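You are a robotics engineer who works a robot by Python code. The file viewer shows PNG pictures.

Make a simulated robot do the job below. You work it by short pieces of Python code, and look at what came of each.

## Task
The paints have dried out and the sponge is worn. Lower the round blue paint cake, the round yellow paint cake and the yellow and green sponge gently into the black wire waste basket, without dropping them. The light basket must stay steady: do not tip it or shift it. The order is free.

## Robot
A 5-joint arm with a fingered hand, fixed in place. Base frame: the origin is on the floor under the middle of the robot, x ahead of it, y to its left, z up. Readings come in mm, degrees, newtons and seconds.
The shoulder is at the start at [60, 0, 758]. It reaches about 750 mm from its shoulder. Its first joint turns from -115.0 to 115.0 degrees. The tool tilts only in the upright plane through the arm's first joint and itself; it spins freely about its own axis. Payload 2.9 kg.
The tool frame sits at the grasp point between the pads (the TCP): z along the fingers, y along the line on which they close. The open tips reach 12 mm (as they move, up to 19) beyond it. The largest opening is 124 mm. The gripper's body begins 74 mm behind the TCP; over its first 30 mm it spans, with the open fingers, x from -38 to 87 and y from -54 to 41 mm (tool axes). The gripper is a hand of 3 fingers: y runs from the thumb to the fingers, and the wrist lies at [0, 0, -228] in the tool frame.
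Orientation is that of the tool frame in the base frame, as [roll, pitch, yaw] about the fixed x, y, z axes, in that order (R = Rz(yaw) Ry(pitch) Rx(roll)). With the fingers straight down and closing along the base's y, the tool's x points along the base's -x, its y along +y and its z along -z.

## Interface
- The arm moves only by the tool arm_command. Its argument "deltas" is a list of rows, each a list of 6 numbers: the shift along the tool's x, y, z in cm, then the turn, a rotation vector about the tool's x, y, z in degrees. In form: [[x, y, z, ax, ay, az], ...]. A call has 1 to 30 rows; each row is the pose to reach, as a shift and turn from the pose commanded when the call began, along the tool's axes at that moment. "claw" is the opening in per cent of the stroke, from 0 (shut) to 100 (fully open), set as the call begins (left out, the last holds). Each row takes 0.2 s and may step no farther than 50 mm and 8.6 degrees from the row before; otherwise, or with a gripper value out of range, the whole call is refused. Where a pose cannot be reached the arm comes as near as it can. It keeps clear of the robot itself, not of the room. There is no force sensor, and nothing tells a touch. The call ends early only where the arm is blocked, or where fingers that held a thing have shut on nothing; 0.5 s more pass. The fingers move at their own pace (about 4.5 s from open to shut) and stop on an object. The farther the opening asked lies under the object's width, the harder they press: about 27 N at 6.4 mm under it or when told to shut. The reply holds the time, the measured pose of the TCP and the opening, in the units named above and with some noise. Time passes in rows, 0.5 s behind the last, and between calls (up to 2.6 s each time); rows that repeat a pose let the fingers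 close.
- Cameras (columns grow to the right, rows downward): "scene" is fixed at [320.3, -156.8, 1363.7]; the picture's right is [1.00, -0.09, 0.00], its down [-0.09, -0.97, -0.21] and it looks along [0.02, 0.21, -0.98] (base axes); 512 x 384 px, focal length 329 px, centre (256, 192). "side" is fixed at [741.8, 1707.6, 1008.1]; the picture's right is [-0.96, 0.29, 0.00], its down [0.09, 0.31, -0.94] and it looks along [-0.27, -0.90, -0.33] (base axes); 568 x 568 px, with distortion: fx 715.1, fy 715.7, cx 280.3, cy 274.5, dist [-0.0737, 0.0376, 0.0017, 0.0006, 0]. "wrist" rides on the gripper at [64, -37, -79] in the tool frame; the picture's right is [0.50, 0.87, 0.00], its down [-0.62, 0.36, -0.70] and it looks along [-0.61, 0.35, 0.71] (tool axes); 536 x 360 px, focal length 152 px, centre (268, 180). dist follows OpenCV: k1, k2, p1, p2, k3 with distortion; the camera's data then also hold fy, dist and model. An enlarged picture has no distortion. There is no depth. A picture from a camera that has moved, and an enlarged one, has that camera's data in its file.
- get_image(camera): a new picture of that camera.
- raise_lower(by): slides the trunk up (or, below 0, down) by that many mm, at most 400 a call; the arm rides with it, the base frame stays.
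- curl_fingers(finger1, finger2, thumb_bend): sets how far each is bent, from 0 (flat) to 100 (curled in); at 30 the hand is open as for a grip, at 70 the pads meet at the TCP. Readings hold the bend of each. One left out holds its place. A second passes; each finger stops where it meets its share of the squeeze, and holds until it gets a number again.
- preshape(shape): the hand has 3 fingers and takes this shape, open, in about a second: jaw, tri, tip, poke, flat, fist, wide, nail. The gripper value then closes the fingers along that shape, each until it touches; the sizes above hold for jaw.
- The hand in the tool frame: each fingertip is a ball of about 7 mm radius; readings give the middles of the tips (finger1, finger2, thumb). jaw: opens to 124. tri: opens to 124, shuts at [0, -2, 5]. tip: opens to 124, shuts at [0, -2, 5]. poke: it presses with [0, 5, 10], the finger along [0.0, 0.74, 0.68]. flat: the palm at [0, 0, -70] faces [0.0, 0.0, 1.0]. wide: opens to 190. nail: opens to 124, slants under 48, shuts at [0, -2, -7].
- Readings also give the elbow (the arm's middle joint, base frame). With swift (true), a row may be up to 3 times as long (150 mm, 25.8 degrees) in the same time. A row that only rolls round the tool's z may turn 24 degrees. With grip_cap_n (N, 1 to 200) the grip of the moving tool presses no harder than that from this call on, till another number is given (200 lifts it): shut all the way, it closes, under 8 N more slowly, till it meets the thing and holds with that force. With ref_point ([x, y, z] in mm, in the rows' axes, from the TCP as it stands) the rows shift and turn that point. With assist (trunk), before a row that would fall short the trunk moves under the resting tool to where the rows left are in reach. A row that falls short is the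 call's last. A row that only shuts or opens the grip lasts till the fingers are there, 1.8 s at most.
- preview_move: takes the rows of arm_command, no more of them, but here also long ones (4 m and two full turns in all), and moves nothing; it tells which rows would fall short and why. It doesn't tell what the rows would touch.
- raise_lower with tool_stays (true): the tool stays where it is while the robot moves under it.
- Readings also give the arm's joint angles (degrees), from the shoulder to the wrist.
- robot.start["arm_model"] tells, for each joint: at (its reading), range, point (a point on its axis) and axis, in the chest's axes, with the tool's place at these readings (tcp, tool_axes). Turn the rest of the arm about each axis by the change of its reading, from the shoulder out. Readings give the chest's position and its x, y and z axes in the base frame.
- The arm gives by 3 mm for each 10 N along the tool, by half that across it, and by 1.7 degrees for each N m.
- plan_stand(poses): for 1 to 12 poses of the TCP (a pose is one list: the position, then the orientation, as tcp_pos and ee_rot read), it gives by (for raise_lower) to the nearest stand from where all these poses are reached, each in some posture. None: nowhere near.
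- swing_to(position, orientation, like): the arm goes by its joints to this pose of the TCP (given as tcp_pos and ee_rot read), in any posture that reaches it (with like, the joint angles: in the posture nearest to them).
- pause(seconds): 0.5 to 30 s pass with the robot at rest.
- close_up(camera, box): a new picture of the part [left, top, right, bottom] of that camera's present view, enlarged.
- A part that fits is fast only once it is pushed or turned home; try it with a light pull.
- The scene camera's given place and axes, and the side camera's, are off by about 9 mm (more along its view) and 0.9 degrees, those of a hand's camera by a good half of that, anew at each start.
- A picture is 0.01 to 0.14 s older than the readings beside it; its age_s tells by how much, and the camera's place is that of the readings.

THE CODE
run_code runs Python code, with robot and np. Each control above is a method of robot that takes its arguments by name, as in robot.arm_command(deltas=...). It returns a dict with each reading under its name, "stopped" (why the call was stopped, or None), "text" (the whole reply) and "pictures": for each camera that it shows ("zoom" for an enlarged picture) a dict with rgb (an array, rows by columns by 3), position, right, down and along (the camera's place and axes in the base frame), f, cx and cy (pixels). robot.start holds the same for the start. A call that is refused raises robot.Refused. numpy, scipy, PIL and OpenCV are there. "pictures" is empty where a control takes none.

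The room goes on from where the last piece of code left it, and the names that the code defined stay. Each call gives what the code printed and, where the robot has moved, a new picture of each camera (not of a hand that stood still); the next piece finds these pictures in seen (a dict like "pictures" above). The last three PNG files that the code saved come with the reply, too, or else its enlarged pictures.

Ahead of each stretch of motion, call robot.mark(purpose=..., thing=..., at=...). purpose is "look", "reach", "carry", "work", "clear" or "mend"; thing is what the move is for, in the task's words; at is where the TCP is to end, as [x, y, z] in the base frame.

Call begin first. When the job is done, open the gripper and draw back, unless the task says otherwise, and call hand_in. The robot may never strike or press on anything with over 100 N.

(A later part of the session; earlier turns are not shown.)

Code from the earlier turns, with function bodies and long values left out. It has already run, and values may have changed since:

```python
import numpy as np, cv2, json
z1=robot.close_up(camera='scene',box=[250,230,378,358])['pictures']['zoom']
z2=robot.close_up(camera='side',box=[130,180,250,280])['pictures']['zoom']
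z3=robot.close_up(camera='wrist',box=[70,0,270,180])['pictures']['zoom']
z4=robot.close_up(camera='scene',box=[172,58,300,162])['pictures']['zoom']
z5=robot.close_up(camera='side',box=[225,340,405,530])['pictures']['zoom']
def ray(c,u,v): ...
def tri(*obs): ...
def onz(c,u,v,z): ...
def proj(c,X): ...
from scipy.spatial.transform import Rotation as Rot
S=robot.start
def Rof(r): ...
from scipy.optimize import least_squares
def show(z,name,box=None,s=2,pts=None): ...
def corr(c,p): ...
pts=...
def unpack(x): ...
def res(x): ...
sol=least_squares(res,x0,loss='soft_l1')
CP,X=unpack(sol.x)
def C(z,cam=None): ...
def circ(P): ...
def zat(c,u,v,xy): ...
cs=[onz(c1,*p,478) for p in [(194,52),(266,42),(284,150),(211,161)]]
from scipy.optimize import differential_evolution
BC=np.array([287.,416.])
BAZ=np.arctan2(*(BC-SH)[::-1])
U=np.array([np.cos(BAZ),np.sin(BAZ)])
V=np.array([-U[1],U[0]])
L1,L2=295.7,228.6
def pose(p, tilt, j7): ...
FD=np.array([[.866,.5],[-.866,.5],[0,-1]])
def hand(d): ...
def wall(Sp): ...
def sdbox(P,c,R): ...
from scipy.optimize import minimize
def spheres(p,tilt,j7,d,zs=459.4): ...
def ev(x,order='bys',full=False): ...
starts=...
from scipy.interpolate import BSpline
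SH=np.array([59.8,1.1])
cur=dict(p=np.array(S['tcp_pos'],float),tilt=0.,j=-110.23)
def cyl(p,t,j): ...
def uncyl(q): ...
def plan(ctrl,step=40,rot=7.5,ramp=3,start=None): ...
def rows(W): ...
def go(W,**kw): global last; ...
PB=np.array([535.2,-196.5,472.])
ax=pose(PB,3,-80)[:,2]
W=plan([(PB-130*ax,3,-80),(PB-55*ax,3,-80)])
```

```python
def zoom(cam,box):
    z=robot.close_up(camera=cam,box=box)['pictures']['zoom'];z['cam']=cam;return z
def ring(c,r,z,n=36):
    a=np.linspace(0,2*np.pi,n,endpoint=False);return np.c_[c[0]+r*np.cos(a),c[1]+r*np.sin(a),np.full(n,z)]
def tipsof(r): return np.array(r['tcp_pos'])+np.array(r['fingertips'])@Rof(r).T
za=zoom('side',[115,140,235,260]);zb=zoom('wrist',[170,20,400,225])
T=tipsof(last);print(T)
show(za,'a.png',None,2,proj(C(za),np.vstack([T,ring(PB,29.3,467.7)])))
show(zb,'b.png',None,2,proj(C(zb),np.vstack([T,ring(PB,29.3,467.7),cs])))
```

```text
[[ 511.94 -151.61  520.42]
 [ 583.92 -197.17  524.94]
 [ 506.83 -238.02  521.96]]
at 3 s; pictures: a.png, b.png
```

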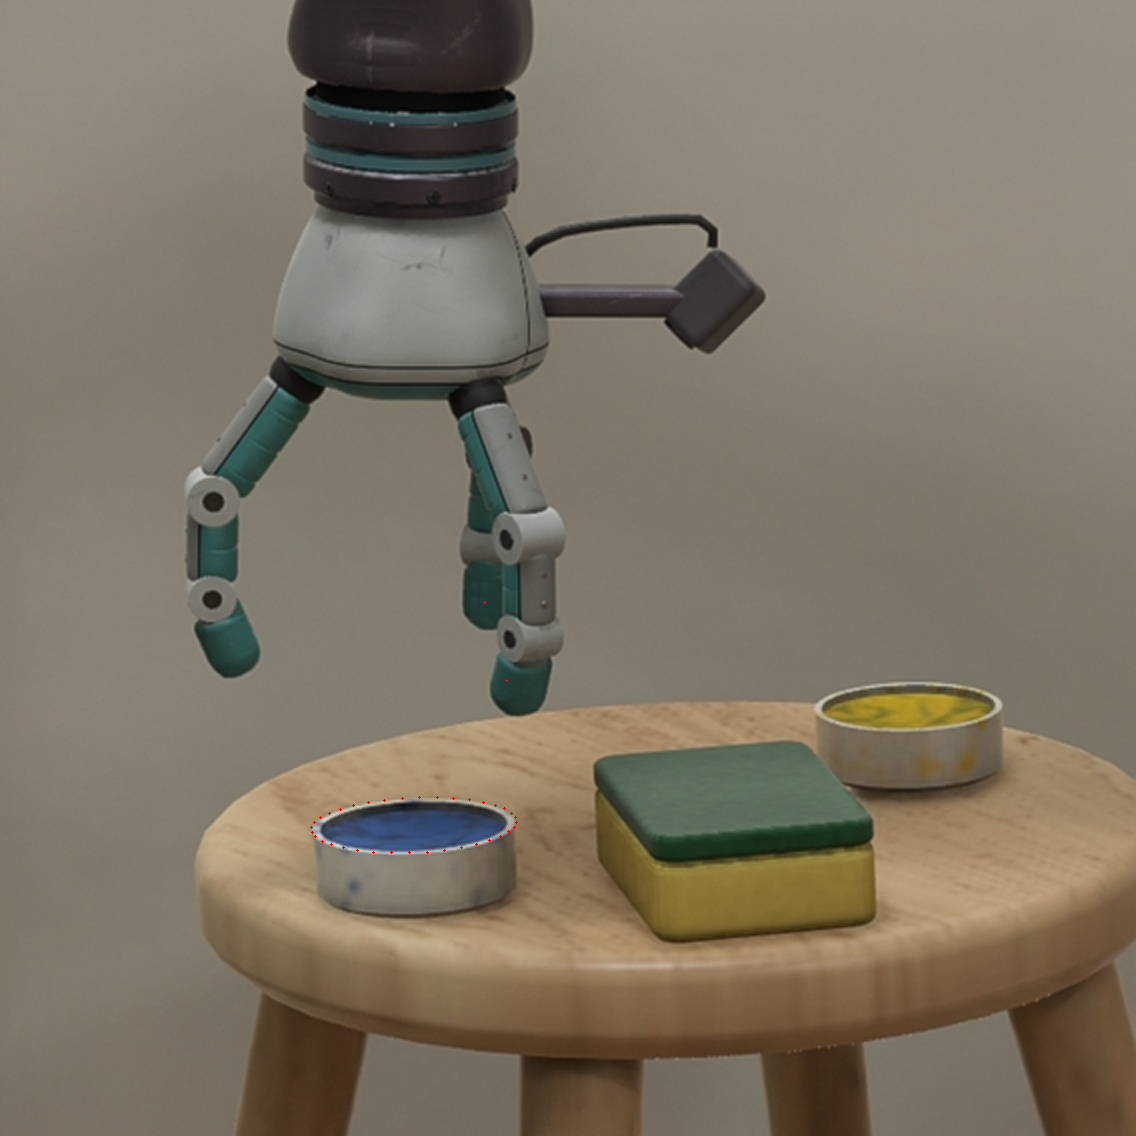

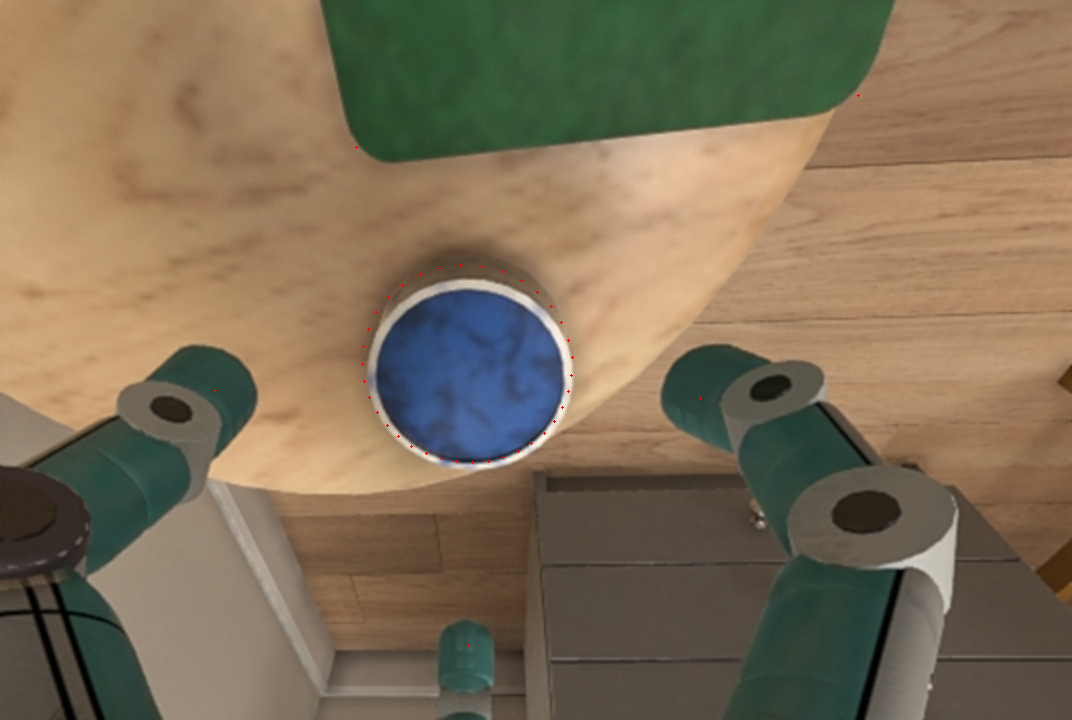

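```python
from scipy.ndimage import map_coordinates
def rimpts(z,c,r,h,bright=True,span=7,n=48,skip=None):
    cz=C(z);g=z['rgb'].astype(float);g=g.min(2) if bright else -g.max(2)
    out=[]
    for a in np.linspace(0,2*np.pi,n,endpoint=False):
        rr=np.linspace(r-span,r+span,81);uv=proj(cz,np.c_[c[0]+rr*np.cos(a),c[1]+rr*np.sin(a),np.full(81,h)])
        if uv.min()<1 or uv[:,0].max()>g.shape[1]-2 or uv[:,1].max()>g.shape[0]-2: continue
        v=map_coordinates(g,[uv[:,1]-.5,uv[:,0]-.5],order=3);i=v.argmax()
        if 3<i<77: out.append(uv[i])
    return np.array(out)
pts['f1b']=(T[0],[(za,260,343.5,2),(zb,352,194,4)])
pts['f2b']=(T[1],[(za,116.5,326,2),(zb,233.5,324,2)])
pts['thb']=(T[2],[(za,245,301,2),(zb,106,195,4)])
pts['blue'][1].append((zb,235.5,192,3))
names=list(pts)
RP={'blue':[(z,rimpts(z,X['blue'],28.3,467.5,span=5)) for z in (z1,z2,zb)],'yel':[(z,rimpts(z,X['yel'],28.3,467.5,span=5)) for z in (z1,z2,z3)]}
def res2(x):
    r=list(res(x[:-1]));cp,Xx=unpack(x[:-1])
    for n in RP:
        for z,uv in RP[n]:
            if z['cam']=='side': continue
            c=corr(z,cp[z['cam']])
            r+=[(np.linalg.norm(onz(c,*p,Xx[n][2])[:2]-Xx[n][:2])-x[-1])/1.2 for p in uv]
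    return np.array(r)
x0=np.r_[sol.x[:18],np.concatenate([X[n] if n in X else pts[n][0] for n in names]),28.3]
sol2=least_squares(res2,x0,loss='soft_l1')
CP,X=unpack(sol2.x[:-1]);print(CP,sol2.x[-1])
for n in X: print(n,X[n],np.hypot(*X[n][:2]).round(1))
c1,c2,c3,c4,c5=C(z1),C(z2),C(z3),C(z4),C(z5)
print('stool z',zat(c2,136,316,X['blue'][:2]+[3,29]),zat(c2,384,252,X['yel'][:2]+[5,29]))
print('wrist only',circ([onz(C(zb),*p,X['blue'][2]) for p in RP['blue'][2][1]]))
for z in (284,287,290):
    print(z,circ([onz(c4,*p,z) for p in [(127,158),(387,155),(258,39),(258,275)]]),circ([onz(c5,*p,z) for p in [(112,116),(464,119),(288,39),(288,201)]]))
zc=zoom('scene',[220,170,410,310]);zd=zoom('side',[130,55,270,195])
```

```text
{'scene': array([-9.8 ,  4.88, -1.49,  0.26, -0.02, -0.48]), 'side': array([-0.04, -0.93, 10.89, -0.65, -0.56, -0.17]), 'wrist': array([ 3.37,  3.7 , -2.64, -0.47, -0.14, -0.13])} 27.8260926715462
f1 [241.11 -53.8  696.07] 247.0
f2 [361.09 -53.88 695.78] 365.1
th [ 301.21 -157.75  696.04] 340.0
j1 [448.83 415.56  -0.02] 611.7
j2 [166.65 419.77   0.  ] 451.6
j3 [ 28.97 420.65  -0.  ] 421.6
btn [  80.18 -187.8   241.82] 204.2
s1 [ 113.68 -193.65  240.93] 224.6
s2 [   1.65 -223.44  240.94] 223.4
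s3 [ 195.46 -111.5   240.95] 225.0
s4 [225.84   0.67 240.92] 225.8
s5 [195.56 112.78 240.94] 225.7
s6 [  3.36 225.01 240.88] 225.0
blue [ 537.72 -196.21  468.6 ] 572.4
yel [ 373.53 -289.96  468.22] 472.9
sp [ 447.92 -170.73  479.11] 479.4
f1b [ 510.55 -151.25  519.79] 532.5
f2b [ 585.08 -197.45  524.67] 617.5
thb [ 506.54 -238.62  522.36] 559.9
stool z [ 541.58 -167.3   450.38] [ 379.39 -261.12  450.4 ]
wrist only (array([ 537.81, -196.22]), np.float64(27.730721021496432))
284 (array([290.14, 419.26]), np.float64(125.44834650375435)) (array([288.8, 418.4]), np.float64(123.90135475022872))
287 (array([290.19, 417.64]), np.float64(125.09992033978402)) (array([290.67, 423.72]), np.float64(123.38611096968384))
290 (array([290.25, 416.03]), np.float64(124.75149417581383)) (array([292.54, 429.04]), np.float64(122.87086718913673))
at 3 s; pictures: 022_zoom.png, 023_zoom.png
```

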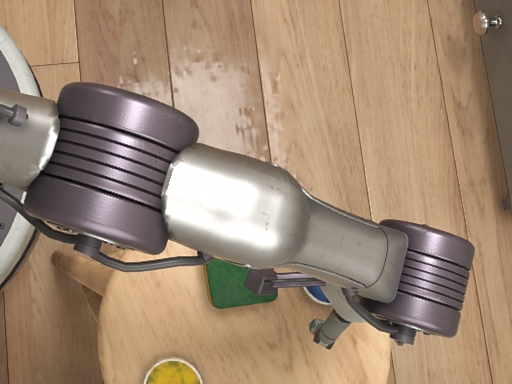

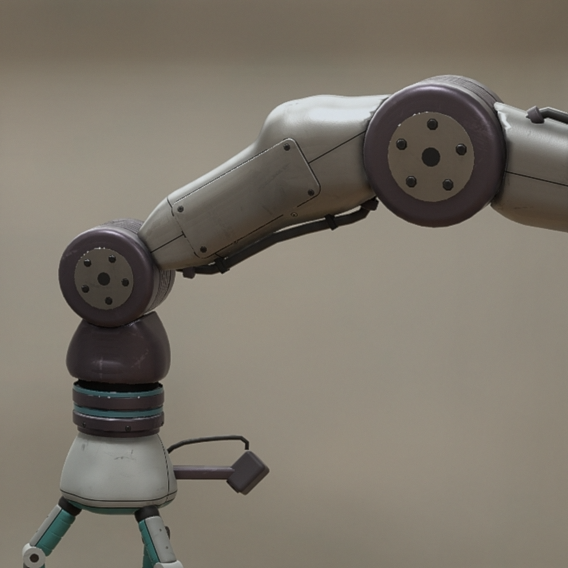

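```python
BC=np.array([289.,418.]);BR=np.linalg.norm(BC-SH);BAZ=np.arctan2(*(BC-SH)[::-1])
U=np.array([np.cos(BAZ),np.sin(BAZ)]);V=np.array([-U[1],U[0]])
def hand(d):
    s=[]
    for f in FD:
        s+=[[*(f*d),5,8],[*(f*(.7*d+22)),-9,9],[*(f*(.15*d+49)),-38,9.5]]
    s+=[[73,-42,-92,17],[70,-40,-118,5],[0,0,-85,42]]
    return np.array(s)
def ev(x,order='bys',full=False):
    out={};done=[];Pp={}
    for n in order:
        i='bys'.index(n);u,v,t,j=x[4*i:4*i+4];p=np.r_[BC+u*U+v*V,22 if i<2 else 29];Pp[n]=p
        H,F,D=spheres(p,t,j,41 if i<2 else 50)
        out[n+'hand']=wall(H).min();out[n+'arm']=wall(F).min();out[n+'reach']=(524-D)*2
        if i<2:
            body=np.array([[*p[:2],5,29]]);sd=lambda Q,p=p:np.linalg.norm(Q-p[:2],axis=1)-29
        else:
            R=pose(p,0,j);c=(p+9*R[:,1])[:2]
            body=np.array([[*(c+R[:2,:2]@[a*26,b*41]),5,6] for a in np.linspace(-1,1,7) for b in np.linspace(-1,1,11)]);sd=lambda Q,c=c,R=R:sdbox(Q,c,R)
        out[n+'w']=wall(body).min()
        for m,f in done:
            out[n+m+'f']=2.5*(f(H[[0,3,6],:2])-8).min();out[n+m]=2.5*(f(body[:,:2])-body[:,3]).min()
        done.append((n,sd))
    if full: return {k:round(float(v),1) for k,v in out.items()},Pp
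    v=np.array(list(out.values()))
    return np.log(np.exp(-v/1.5).sum())*1.5+0.01*(x[2]**2+x[6]**2+x[10]**2)
for s in starts+[[20,45,6,-60,-44,15,-1,68,0,-41,0,-30],[25,40,7,-55,-40,20,-1,0,-10,-38,0,-20]]:
    r=minimize(ev,s,method='BFGS',options=dict(maxiter=80,eps=.05))
    o=ev(r.x,'bys',True)[0]
    print(round(r.fun,1),r.x.round(0),sorted(o.items(),key=lambda k:k[1])[:6])
```

```text
-4.9 [  16.   44.    7.  -71.  -42.   21.   -4. -148.  -15.  -42.   -3.  -16.] [('barm', 7.0), ('shand', 7.4), ('yhand', 9.3), ('bhand', 9.5), ('sbf', 9.7), ('yb', 10.9)]
-4.8 [  6.  46.   5. -83. -42.   5.  -5.  84.   4. -44.   2. -40.] [('barm', 6.8), ('shand', 7.5), ('bhand', 8.3), ('sbf', 9.3), ('yhand', 9.5), ('sarm', 11.6)]
-4.4 [   5.  -46.    4.  -38.  -49.  -15.   -5.   39.   -2.   32.    0. -120.] [('barm', 6.3), ('yhand', 7.3), ('sw', 7.9), ('bhand', 8.2), ('shand', 8.8), ('sb', 9.0)]
7.7 [  30.   -1.    6.  -60.  -39.   34.   -1. -145.  -44.  -38.   -0.   14.] [('breach', -6.6), ('shand', -5.1), ('barm', -3.3), ('sw', -2.2), ('sb', -1.7), ('yhand', -1.1)]
9.7 [  35.   -6.    7.  -60.  -38.  -35.   -1.   26.  -25.   36.   -0. -168.] [('barm', -8.3), ('breach', -7.6), ('shand', -5.0), ('sb', -4.5), ('syf', -2.9), ('sw', -2.3)]
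-2.4 [ 10.  39.   4. -75.  37. -19.  11. -11. -47.   7.  -5.  69.] [('shand', 5.5), ('yhand', 6.7), ('syf', 7.4), ('barm', 7.6), ('yarm', 7.9), ('sw', 9.0)]
-5.2 [ 21.  42.   9. -65. -42.  10.  -2.  72.  -3. -44.   0. -32.] [('barm', 7.4), ('shand', 7.7), ('bhand', 9.8), ('sbf', 9.9), ('yhand', 10.0), ('sarm', 11.3)]
10.5 [ 25.  40.   6. -55. -34.   3. -10.   4.  -5. -54.   0. -22.] [('yarm', -8.2), ('yreach', -7.4), ('shand', -5.3), ('yhand', -3.8), ('barm', -3.0), ('ybf', 0.7)]
at 3 s; pictures: none, as the robot has not moved
```

```python
PB=np.array([536.5,-196.2,466.3])
robot.mark(purpose='reach',thing='round blue paint cake',at=PB.tolist())
go(plan([(PB,5,-74)],step=22,ramp=2))
print(tipsof(last))
za=zoom('side',[115,180,215,280])
go([(PB,5,-74)],claw=0,grip_cap_n=10)
print(tipsof(last))
zb=zoom('side',[115,180,215,280]);zc=zoom('wrist',[150,60,390,260])
```

```text
5 rows; cmd {'p': array([ 536.5, -196.2,  466.3]), 'tilt': np.float64(5.0), 'j': np.float64(-74.0)} 
 t: 5.0
tcp_pos: [536.9, -198.2, 466.6]
ee_rot: [178.7, 4.6, 141.7]
finger_gap: 85.4
shape: jaw
bend: [42.0, 42.0, 44.0]
fingertips: [[42.4, 25.1, 5.4], [-42.9, 25.2, 5.2], [0.4, -50.6, 5.2]]
joint angles: [22.5, 75.9, 0.0, 49.3, 0.0, 50.0, -74.2]
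elbow: [332.6, -109.8, 800.0]
joints allow a turn about the tool's z of: [240.0, -90.0]
trunk travel left (down, up): [-299.0, 691.0]
chest position: [1.5, 0.1, 758.3]
chest axes: [[1.0, 0.0, -0.0012], [0.0, 1.0, -0.0002], [0.0012, 0.0002, 1.0]] 
stopped None
[[ 519.66 -152.46  458.39]
 [ 586.44 -205.07  465.43]
 [ 505.71 -237.88  460.24]]
1 rows; cmd {'p': array([ 536.5, -196.2,  466.3]), 'tilt': 5, 'j': -74} 
 t: 7.2
tcp_pos: [536.9, -198.1, 466.6]
ee_rot: [178.7, 4.6, 141.7]
finger_gap: 53.1
shape: jaw
bend: [53.0, 54.0, 52.0]
fingertips: [[28.7, 16.8, 5.0], [-28.6, 16.5, 4.6], [-0.7, -33.5, 5.0]]
joint angles: [22.5, 75.8, 0.0, 49.4, 0.0, 49.9, -74.2]
elbow: [332.6, -109.8, 800.0]
joints allow a turn about the tool's z of: [240.0, -90.0]
trunk travel left (down, up): [-299.0, 691.0]
chest position: [1.6, 0.1, 758.3]
chest axes: [[1.0, 0.0, -0.0013], [0.0, 1.0, -0.0002], [0.0013, 0.0002, 1.0]] 
stopped None
[[ 525.22 -167.33  459.7 ]
 [ 569.83 -202.95  464.68]
 [ 517.12 -225.01  460.92]]
at 7 s; pictures: scene, wrist, side, 025_zoom.png, 027_zoom.png, 028_zoom.png
```

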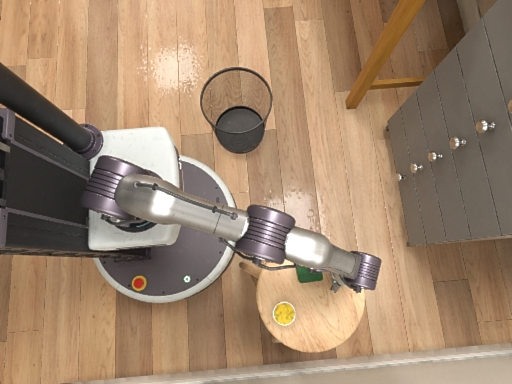

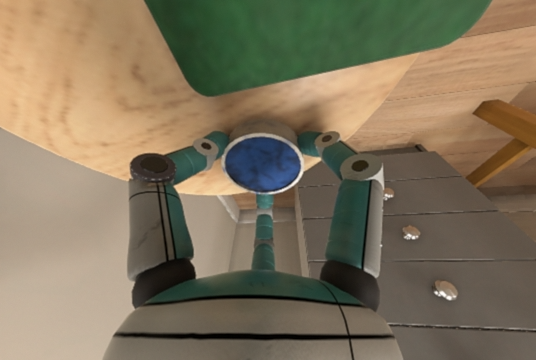

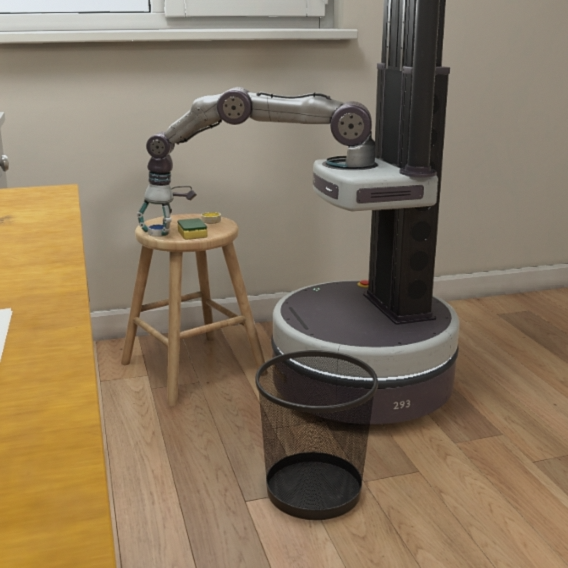

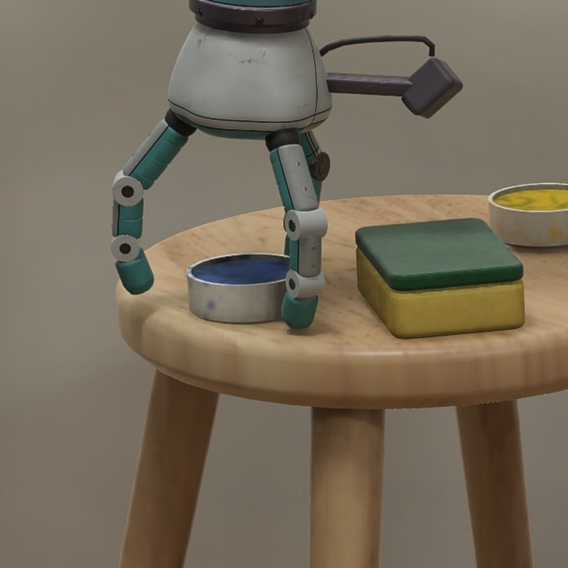

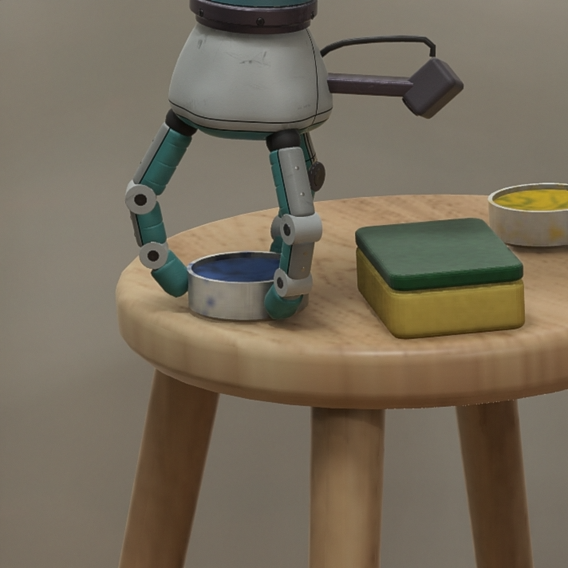

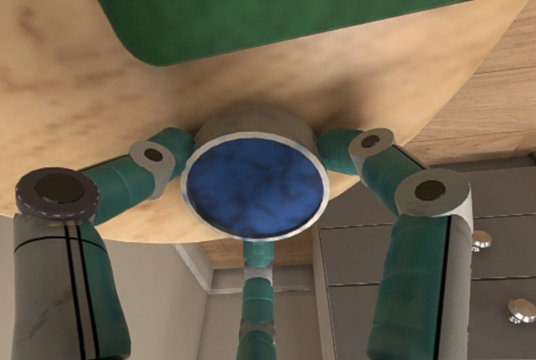

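```python
held0=zc
def B(u,v,z): return np.r_[BC+u*U+v*V,z]
robot.mark(purpose='carry',thing='round blue paint cake',at=B(12,44,22).tolist())
mid=uncyl([np.radians(10),500,550,5,-73])[0]
W=plan([(PB+[0,0,85],5,-74),(mid,5,-73),(B(18,38,480),6,-72)],step=40,ramp=3)
print(np.array([w[0] for w in W]))
print(robot.preview_move(deltas=rows(W))['text'])
go(W);
```

```text
[[ 536.67 -195.72  476.05]
 [ 538.16 -191.4   494.98]
 [ 543.22 -175.73  518.92]
 [ 551.96 -143.34  538.41]
 [ 559.26 -106.12  547.45]
 [ 563.85  -67.48  550.52]
 [ 565.62  -28.46  550.09]
 [ 564.85   10.54  548.06]
 [ 561.35   49.33  545.17]
 [ 555.06   87.73  541.72]
 [ 545.96  125.51  537.86]
 [ 534.07  162.48  533.69]
 [ 519.44  198.43  529.26]
 [ 502.14  233.14  524.63]
 [ 482.26  266.41  519.82]
 [ 459.91  298.06  514.86]
 [ 435.2   327.88  509.77]
 [ 408.3   355.71  504.56]
 [ 379.34  381.38  499.25]
 [ 348.49  404.73  493.85]
 [ 315.95  425.62  488.37]
 [ 290.54  439.6   484.2 ]
 [ 273.18  448.09  481.41]
 [ 264.37  452.08  480.  ]]
every row is in reach
fingertips at the last pose, as now bent (base frame): [[234.0, 442.0, 473.0], [272.0, 483.0, 479.0], [289.0, 429.0, 475.0]]
24 rows; cmd {'p': array([264.37, 452.08, 480.  ]), 'tilt': np.float64(6.0), 'j': np.float64(-72.0)} 
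 t: 13.3
tcp_pos: [264.6, 452.4, 479.9]
ee_rot: [178.1, 5.9, -132.4]
finger_gap: 52.7
shape: jaw
bend: [53.0, 54.0, 52.0]
fingertips: [[27.8, 15.5, 4.7], [-28.6, 16.5, 4.6], [-0.7, -33.5, 5.0]]
joint angles: [-65.6, 67.2, 0.0, 66.6, 0.0, 39.9, -72.1]
elbow: [174.5, 257.2, 842.5]
joints allow a turn about the tool's z of: [240.0, -100.0]
trunk travel left (down, up): [-299.0, 691.0]
chest position: [0.4, 1.7, 759.0]
chest axes: [[1.0, 0.0, -0.0001], [0.0, 1.0, -0.0031], [0.0001, 0.0031, 1.0]] 
stopped None
at 13 s; pictures: scene, wrist, side
```

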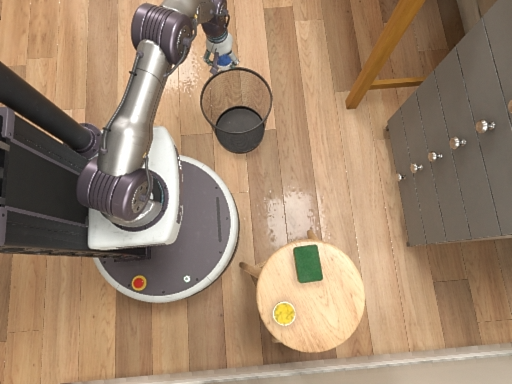

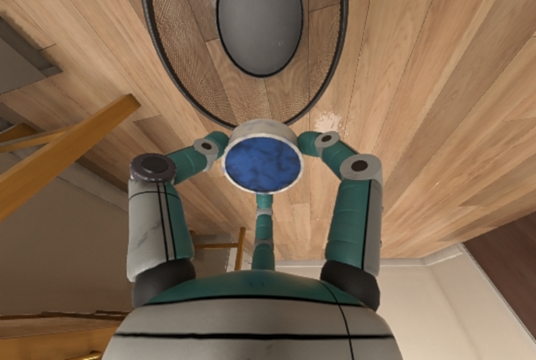

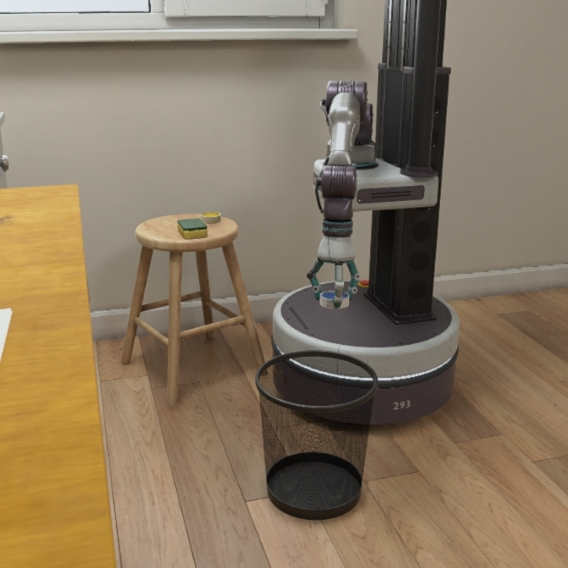

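```python
ze=zoom('side',[290,235,380,325]);zf=zoom('scene',[170,25,270,100]);zg=zoom('wrist',[130,0,370,160])
T2=tipsof(last);print(T2)
show(ze,'a.png',None,2,proj(C(ze),T2))
show(zf,'b.png',None,2,proj(C(zf),T2))
show(zg,'c.png',None,2,proj(C(zg),np.vstack([ring(BC,124.5,285,72),ring(BC,102,5,72)])))
```

```text
[[234.69 442.85 472.88]
 [271.77 484.94 478.81]
 [290.1  430.91 473.9 ]]
at 13 s; pictures: a.png, b.png, c.png
```

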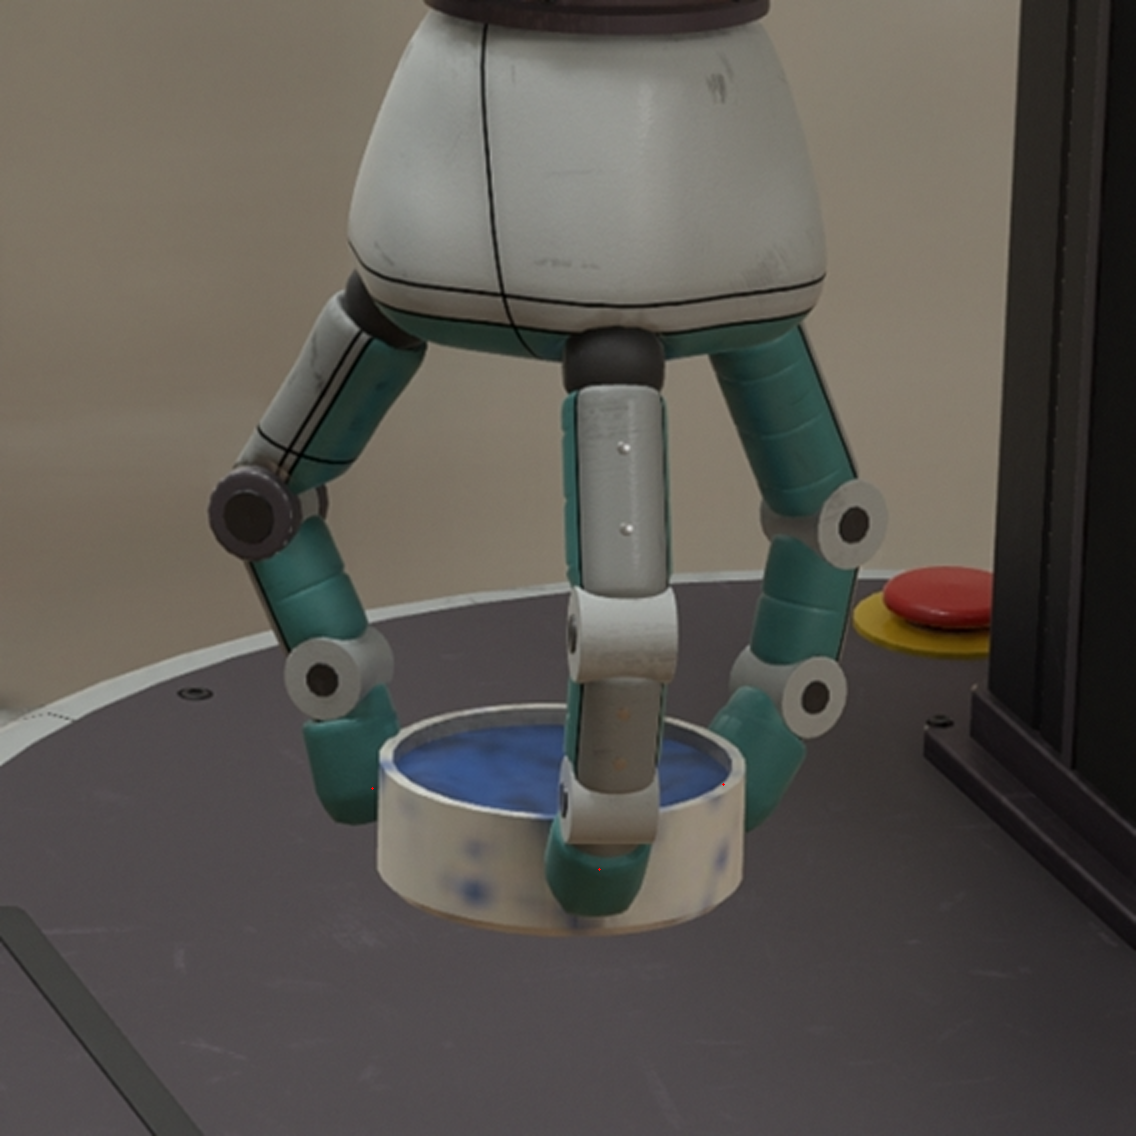

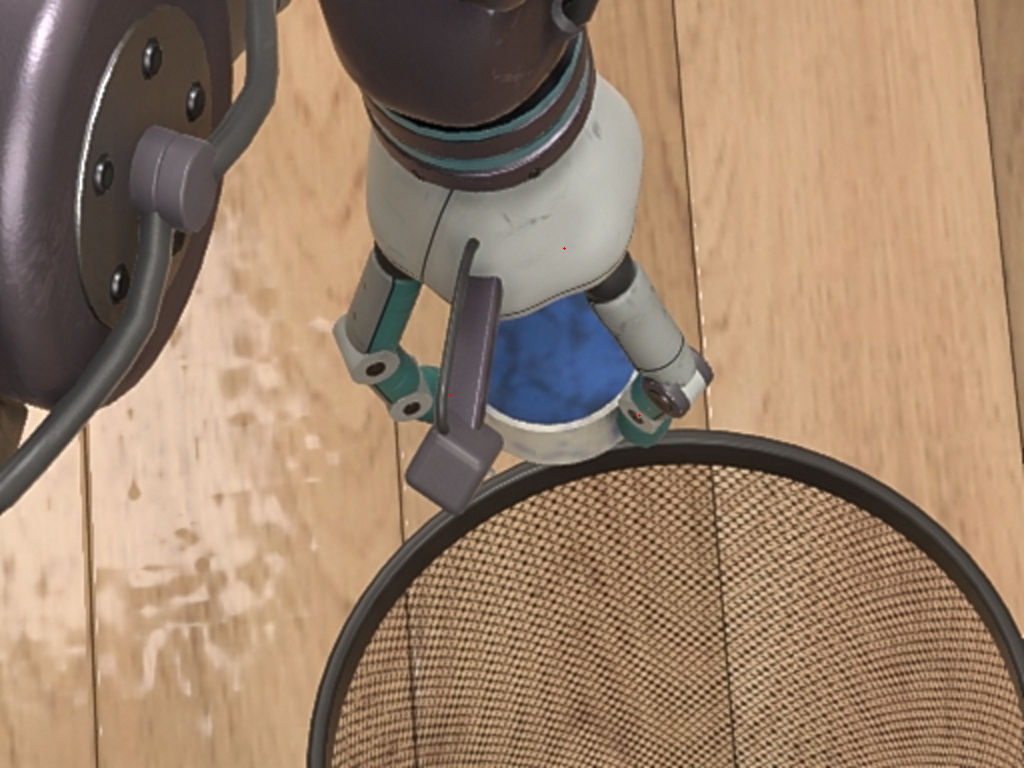

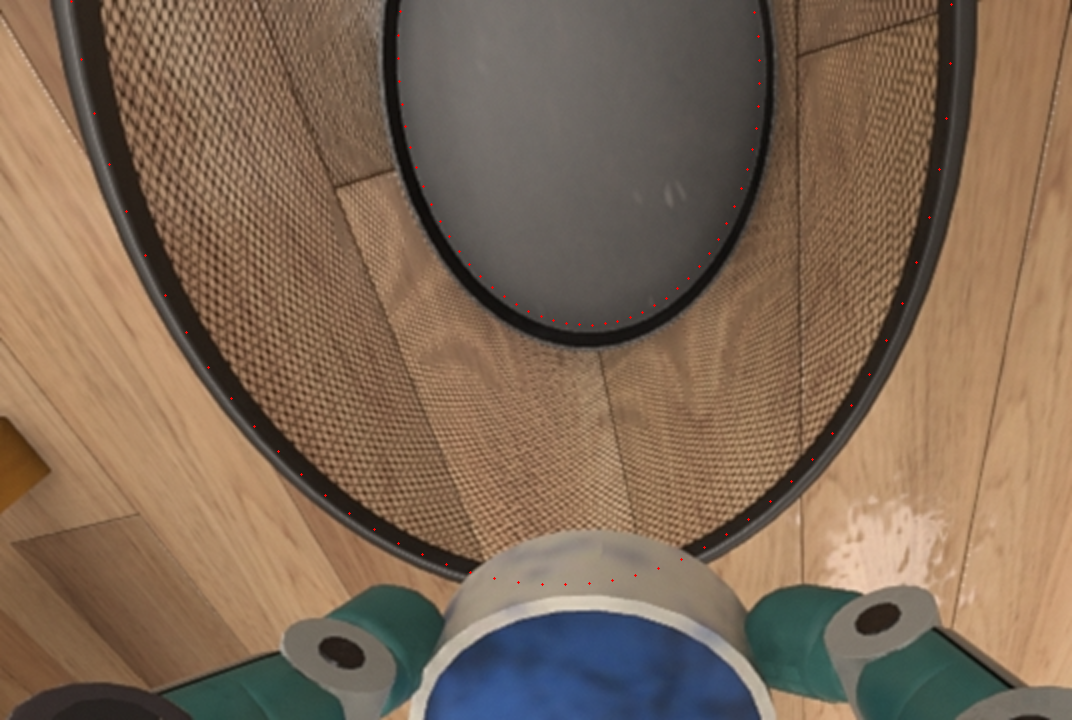

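```python
cg=C(zg)
bp=[(398,50),(403,130),(420,200),(470,280),(530,322),(590,332),(660,312),(720,250),(755,160),(765,70)]
for z in (0,3,6,9):
    print(z,circ([onz(cg,u/2,v/2,z) for u,v in bp]),np.linalg.norm(onz(c5,281,361,z)[:2]-BC),np.linalg.norm(onz(c4,271,188,z)[:2]-BC))
print(np.linalg.norm(onz(c5,281,537,0)[:2]-BC))
def check(W,d):
    for w in W:
        H,F,D=spheres(w[0],w[1],w[2],d);print(w[0],round(w[1],1),round(w[2]),'hand',wall(H).min().round(1),'arm',wall(F).min().round(1),'D',D.round(1))
check([(B(18,38,z),6,-72) for z in (300,250,200,181)],36)
last=robot.raise_lower(by=-299);print(last['text'])
cur['p']=cur['p']+[0,0,-299]
W=plan([(B(16,40,70),6.5,-72),(B(12,44,34),6.5,-72)],step=30,ramp=3)
check(W+[(B(12,44,20),6.5,-72)],41)
print(robot.preview_move(deltas=rows(W+[(B(12,44,19),6.5,-72)]))['text'])
```

```text
0 (array([290.07, 421.89]), np.float64(105.56804622645939)) 110.30869696117138 108.19788000601507
3 (array([289.81, 421.63]), np.float64(105.0001230843492)) 105.93311331962592 106.69593408694429
6 (array([289.55, 421.38]), np.float64(104.43219994223828)) 101.55754991925764 105.19423196243409
9 (array([289.3 , 421.12]), np.float64(103.86427680012957)) 97.18200949410863 103.69278422454704
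105.4371543457958
[264.37 452.08 300.  ] 6 -72 hand 34.7 arm 209.7 D 476.2
[264.37 452.08 250.  ] 6 -72 hand 24.8 arm 162.5 D 471.7
[264.37 452.08 200.  ] 6 -72 hand 22.0 arm 117.1 D 472.5
[264.37 452.08 181.  ] 6 -72 hand 20.9 arm 100.7 D 474.2
t: 17.4
tcp_pos: [265.0, 450.9, 181.6]
ee_rot: [178.1, 5.8, -132.4]
finger_gap: 52.6
shape: jaw
bend: [53.0, 54.0, 53.0]
fingertips: [[28.9, 15.5, 5.1], [-28.6, 16.5, 4.6], [-0.7, -33.5, 5.0]]
joint angles: [-65.6, 67.7, 0.0, 66.1, 0.0, 40.1, -72.0]
elbow: [177.4, 257.6, 540.6]
trunk travel left (down, up): [0.0, 990.0]
chest position: [0.3, 1.6, 461.5]
chest axes: [[1.0, 0.0, -0.0001], [0.0, 1.0, -0.0031], [0.0001, 0.0031, 1.0]]
[264.19 452.03 173.64] 6.0 -72 hand 19.8 arm 94.4 D 474.8
[263.78 451.91 158.91] 6.1 -72 hand 19.0 arm 82.3 D 476.3
[263.08 451.71 136.83] 6.2 -72 hand 17.8 arm 65.3 D 479.4
[261.91 451.37 107.39] 6.3 -72 hand 16.3 arm 46.4 D 485.0
[260.33 450.92  77.97] 6.4 -72 hand 14.7 arm 34.9 D 492.0
[258.7  450.44  55.94] 6.5 -72 hand 12.5 arm 30.7 D 498.2
[257.2  450.    41.29] 6.5 -72 hand 10.3 arm 20.9 D 502.5
[256.22 449.71  34.  ] 6.5 -72 hand 9.0 arm 15.7 D 504.7
[256.22 449.71  20.  ] 6.5 -72 hand 8.2 arm 5.6 D 510.4
every row is in reach
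fingertips at the last pose, as now bent (base frame): [[225.0, 439.0, 12.0], [263.0, 481.0, 19.0], [281.0, 428.0, 14.0]]
at 17 s; pictures: scene, wrist, side
```

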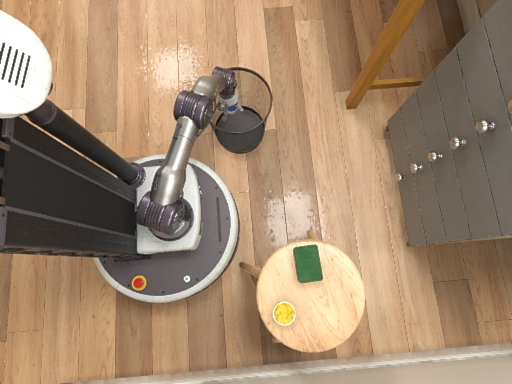

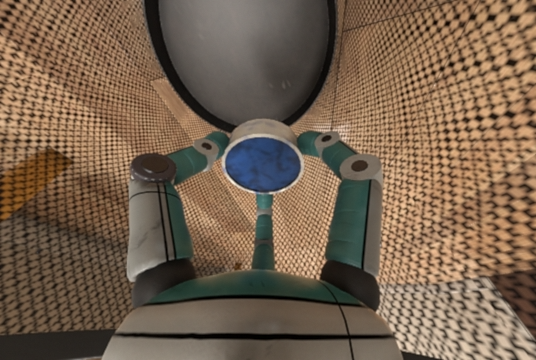

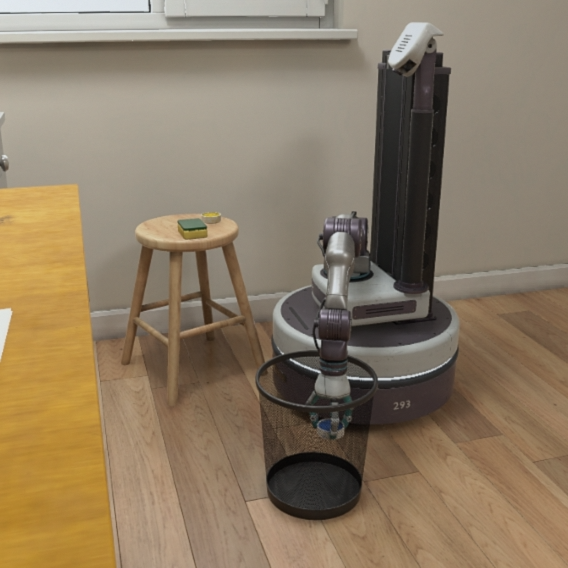

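```python
zh=zoom('wrist',[130,0,370,160])
def edge(z,h=3.5,r0=95,r1=112):
    cz=C(z);g=cv2.GaussianBlur(z['rgb'].astype(float).mean(2),(0,0),1);out=[]
    for a in np.linspace(0,2*np.pi,90,endpoint=False):
        rr=np.linspace(r0,r1,81);uv=proj(cz,np.c_[BC[0]+rr*np.cos(a),BC[1]+rr*np.sin(a),np.full(81,h)])
        if uv.min()<2 or uv[:,0].max()>g.shape[1]-2 or uv[:,1].max()>g.shape[0]-2: continue
        v=map_coordinates(g,[uv[:,1]-.5,uv[:,0]-.5],order=3);i=np.gradient(v).argmin()
        if 3<i<77 and v[0]<130: out.append(uv[i])
    return np.array(out)
eh=edge(zh);eh=eh[eh[:,1]<262];eg=edge(zg)
for z in (0,3,6,9): print(z,circ([onz(C(zh),*p,z) for p in eh]),circ([onz(cg,*p,z) for p in eg]))
show(zh,'a.png',None,2,eh)
zi=zoom('scene',[172,58,300,162]);zj=zoom('side',[245,290,395,450])
```

```text
0 (array([288.88, 419.48]), np.float64(106.09318414261905)) (array([288.49, 420.83]), np.float64(105.60440716798477))
3 (array([288.34, 418.95]), np.float64(104.86312935377794)) (array([288.24, 420.58]), np.float64(105.03628841535729))
6 (array([287.8 , 418.42]), np.float64(103.6330745649347)) (array([288.  , 420.32]), np.float64(104.46816966273049))
9 (array([287.26, 417.88]), np.float64(102.40301977609428)) (array([287.75, 420.07]), np.float64(103.90005091010129))
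at 17 s; pictures: a.png
```

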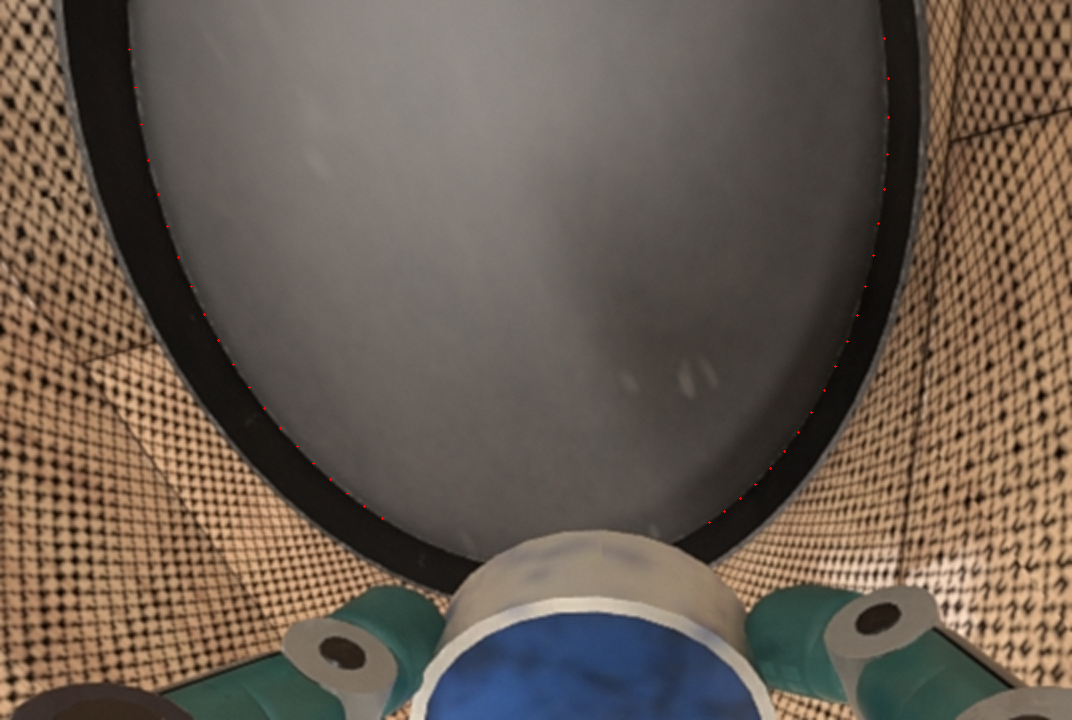

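```python
BC=np.array([288.5,418.7])
QB=B(14,43,20)
W=plan([(B(16,41,70),6.2,-72),(QB,6.2,-72)],step=28,ramp=5)
check(W[-3:],41)
go(W)
zi=zoom('scene',[172,58,300,162]);zj=zoom('side',[225,340,405,530]);zk=zoom('wrist',[150,60,390,260])
show(zi,'a.png',None,2);show(zj,'b.png',None,2);show(zk,'c.png',None,2)
```

```text
[258.26 451.86  33.41] 6.2 -72 hand 11.3 arm 15.9 D 508.6
[257.8  451.75  24.47] 6.2 -72 hand 10.3 arm 8.8 D 511.9
[257.56 451.68  20.  ] 6.2 -72 hand 9.9 arm 4.8 D 513.6
11 rows; cmd {'p': array([257.56, 451.68,  20.  ]), 'tilt': np.float64(6.2), 'j': np.float64(-72.0)} 
 t: 20.1
tcp_pos: [257.4, 451.7, 21.1]
ee_rot: [178.1, 6.0, -132.0]
finger_gap: 53.0
shape: jaw
bend: [53.0, 53.0, 52.0]
fingertips: [[28.2, 16.5, 5.1], [-28.6, 16.5, 4.6], [-0.7, -33.5, 5.0]]
joint angles: [-66.2, 97.9, 0.0, 38.0, 0.0, 37.7, -71.9]
elbow: [174.6, 262.0, 390.1]
joints allow a turn about the tool's z of: [240.0, -100.0]
trunk travel left (down, up): [0.0, 990.0]
chest position: [0.3, 1.5, 461.5]
chest axes: [[1.0, 0.0, 0.0], [0.0, 1.0, -0.0029], [0.0, 0.0029, 1.0]] 
stopped None
at 20 s; pictures: scene, wrist, side, a.png, b.png, c.png
```

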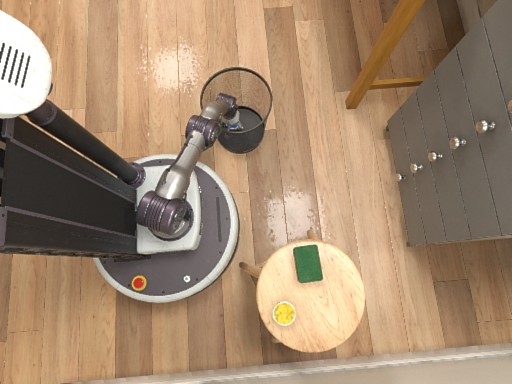

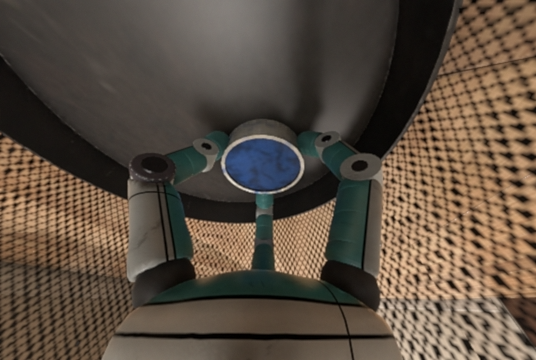

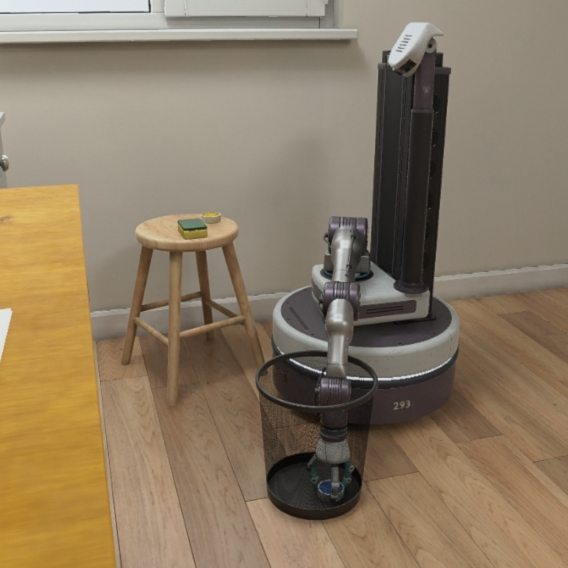

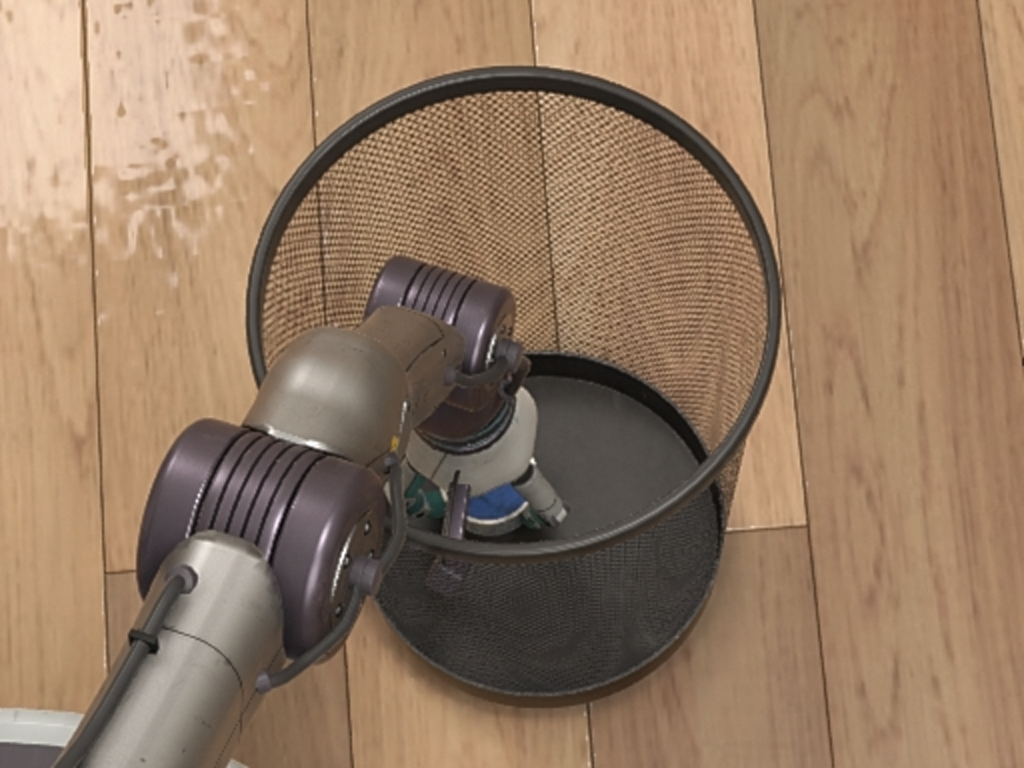

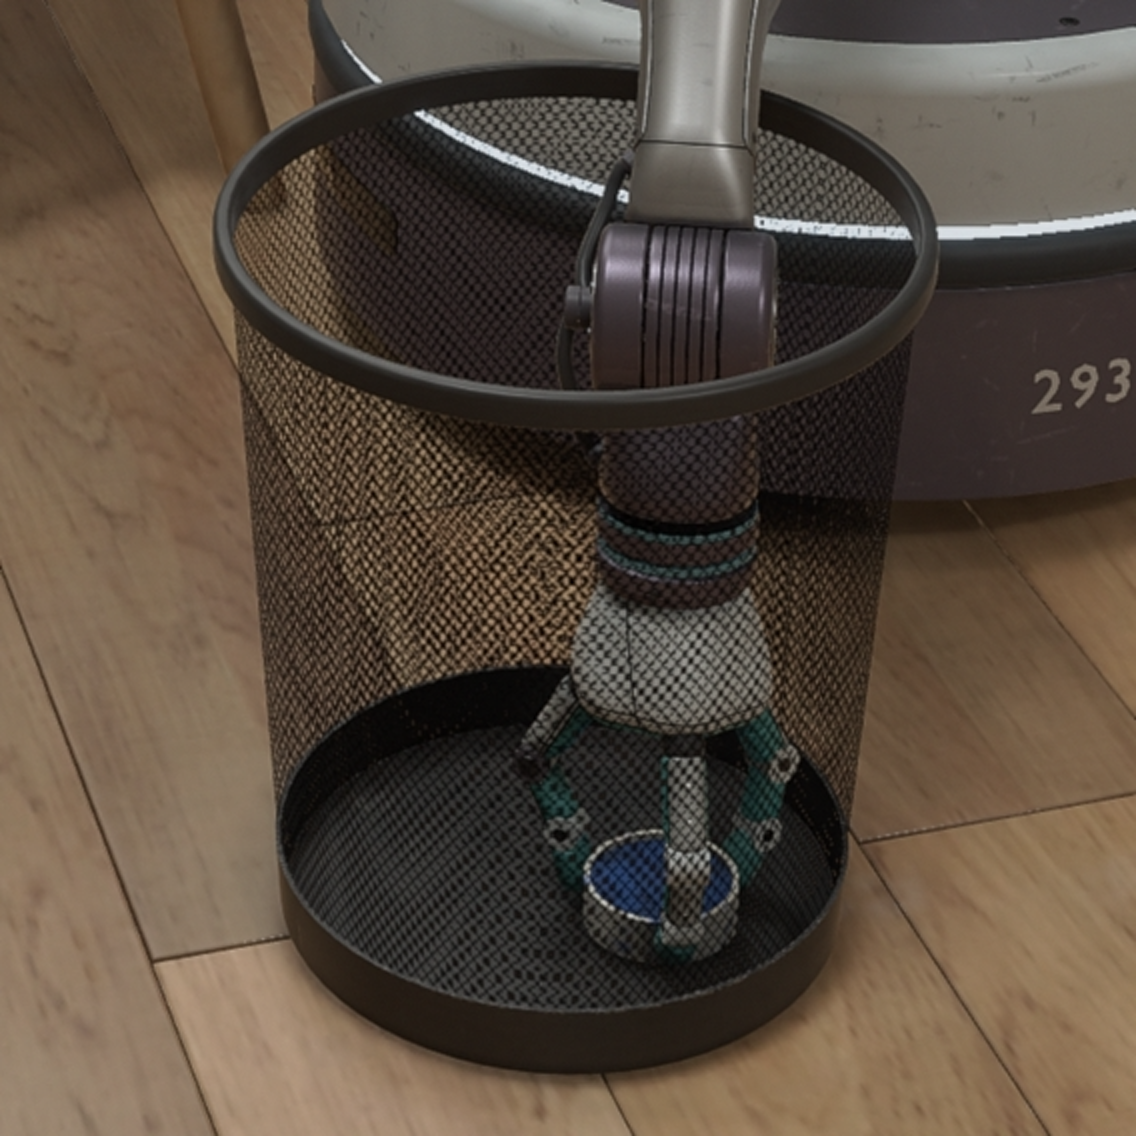

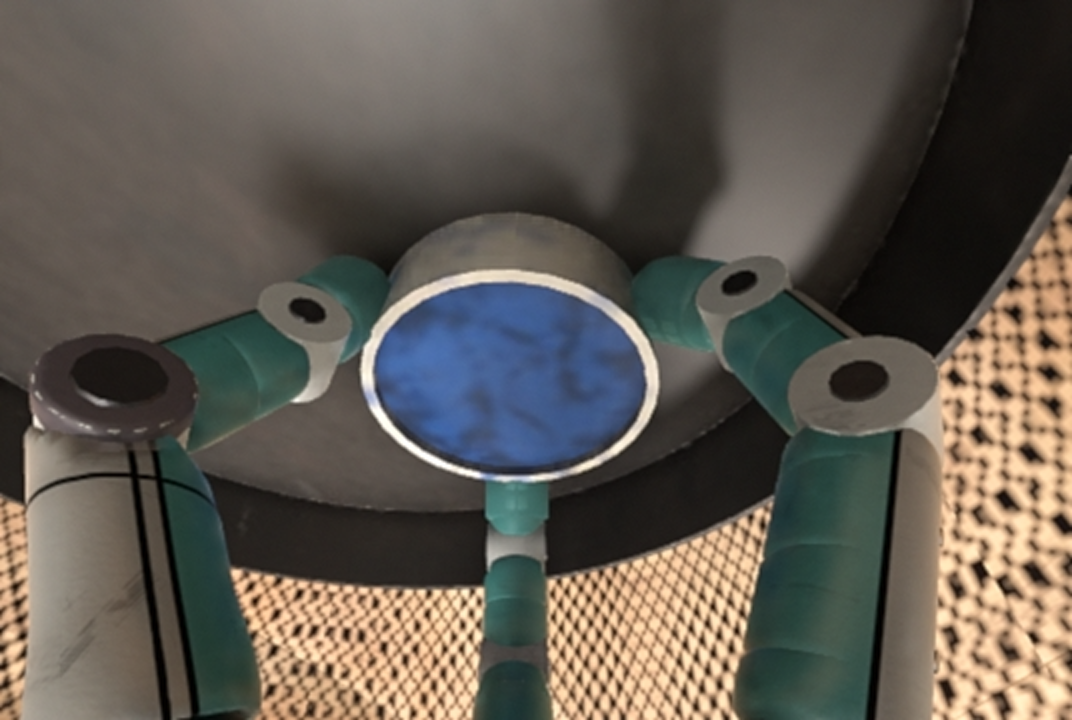

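```python
ck=C(zk)
bp=[(968,20),(945,110),(905,215),(850,305),(720,420),(620,475),(570,491),(450,512),(340,505),(240,483),(15,383)]
for z in (0,2,4,6): print(z,circ([onz(ck,u/2,v/2,z) for u,v in bp]))
def shift(a,b,box):
    g=lambda z:cv2.cvtColor(z['rgb'],cv2.COLOR_RGB2GRAY).astype(np.float32)[box[1]:box[3],box[0]:box[2]]
    return np.round(cv2.findTransformECC(g(a),g(b),np.eye(2,3,dtype=np.float32),cv2.MOTION_TRANSLATION)[1][:,2],2)
print(shift(z4,zi,[280,30,400,160]),shift(z5,zj,[100,60,220,200]))
```

```text
0 (array([289.53, 420.14]), np.float64(108.74248904693668))
2 (array([288.45, 419.16]), np.float64(106.51318060746678))
4 (array([287.38, 418.19]), np.float64(104.28387216799756))
6 (array([286.3 , 417.21]), np.float64(102.0545637285282))
[-0.01  0.02] [-0.02  0.02]
at 20 s; pictures: none, as the robot has not moved
```

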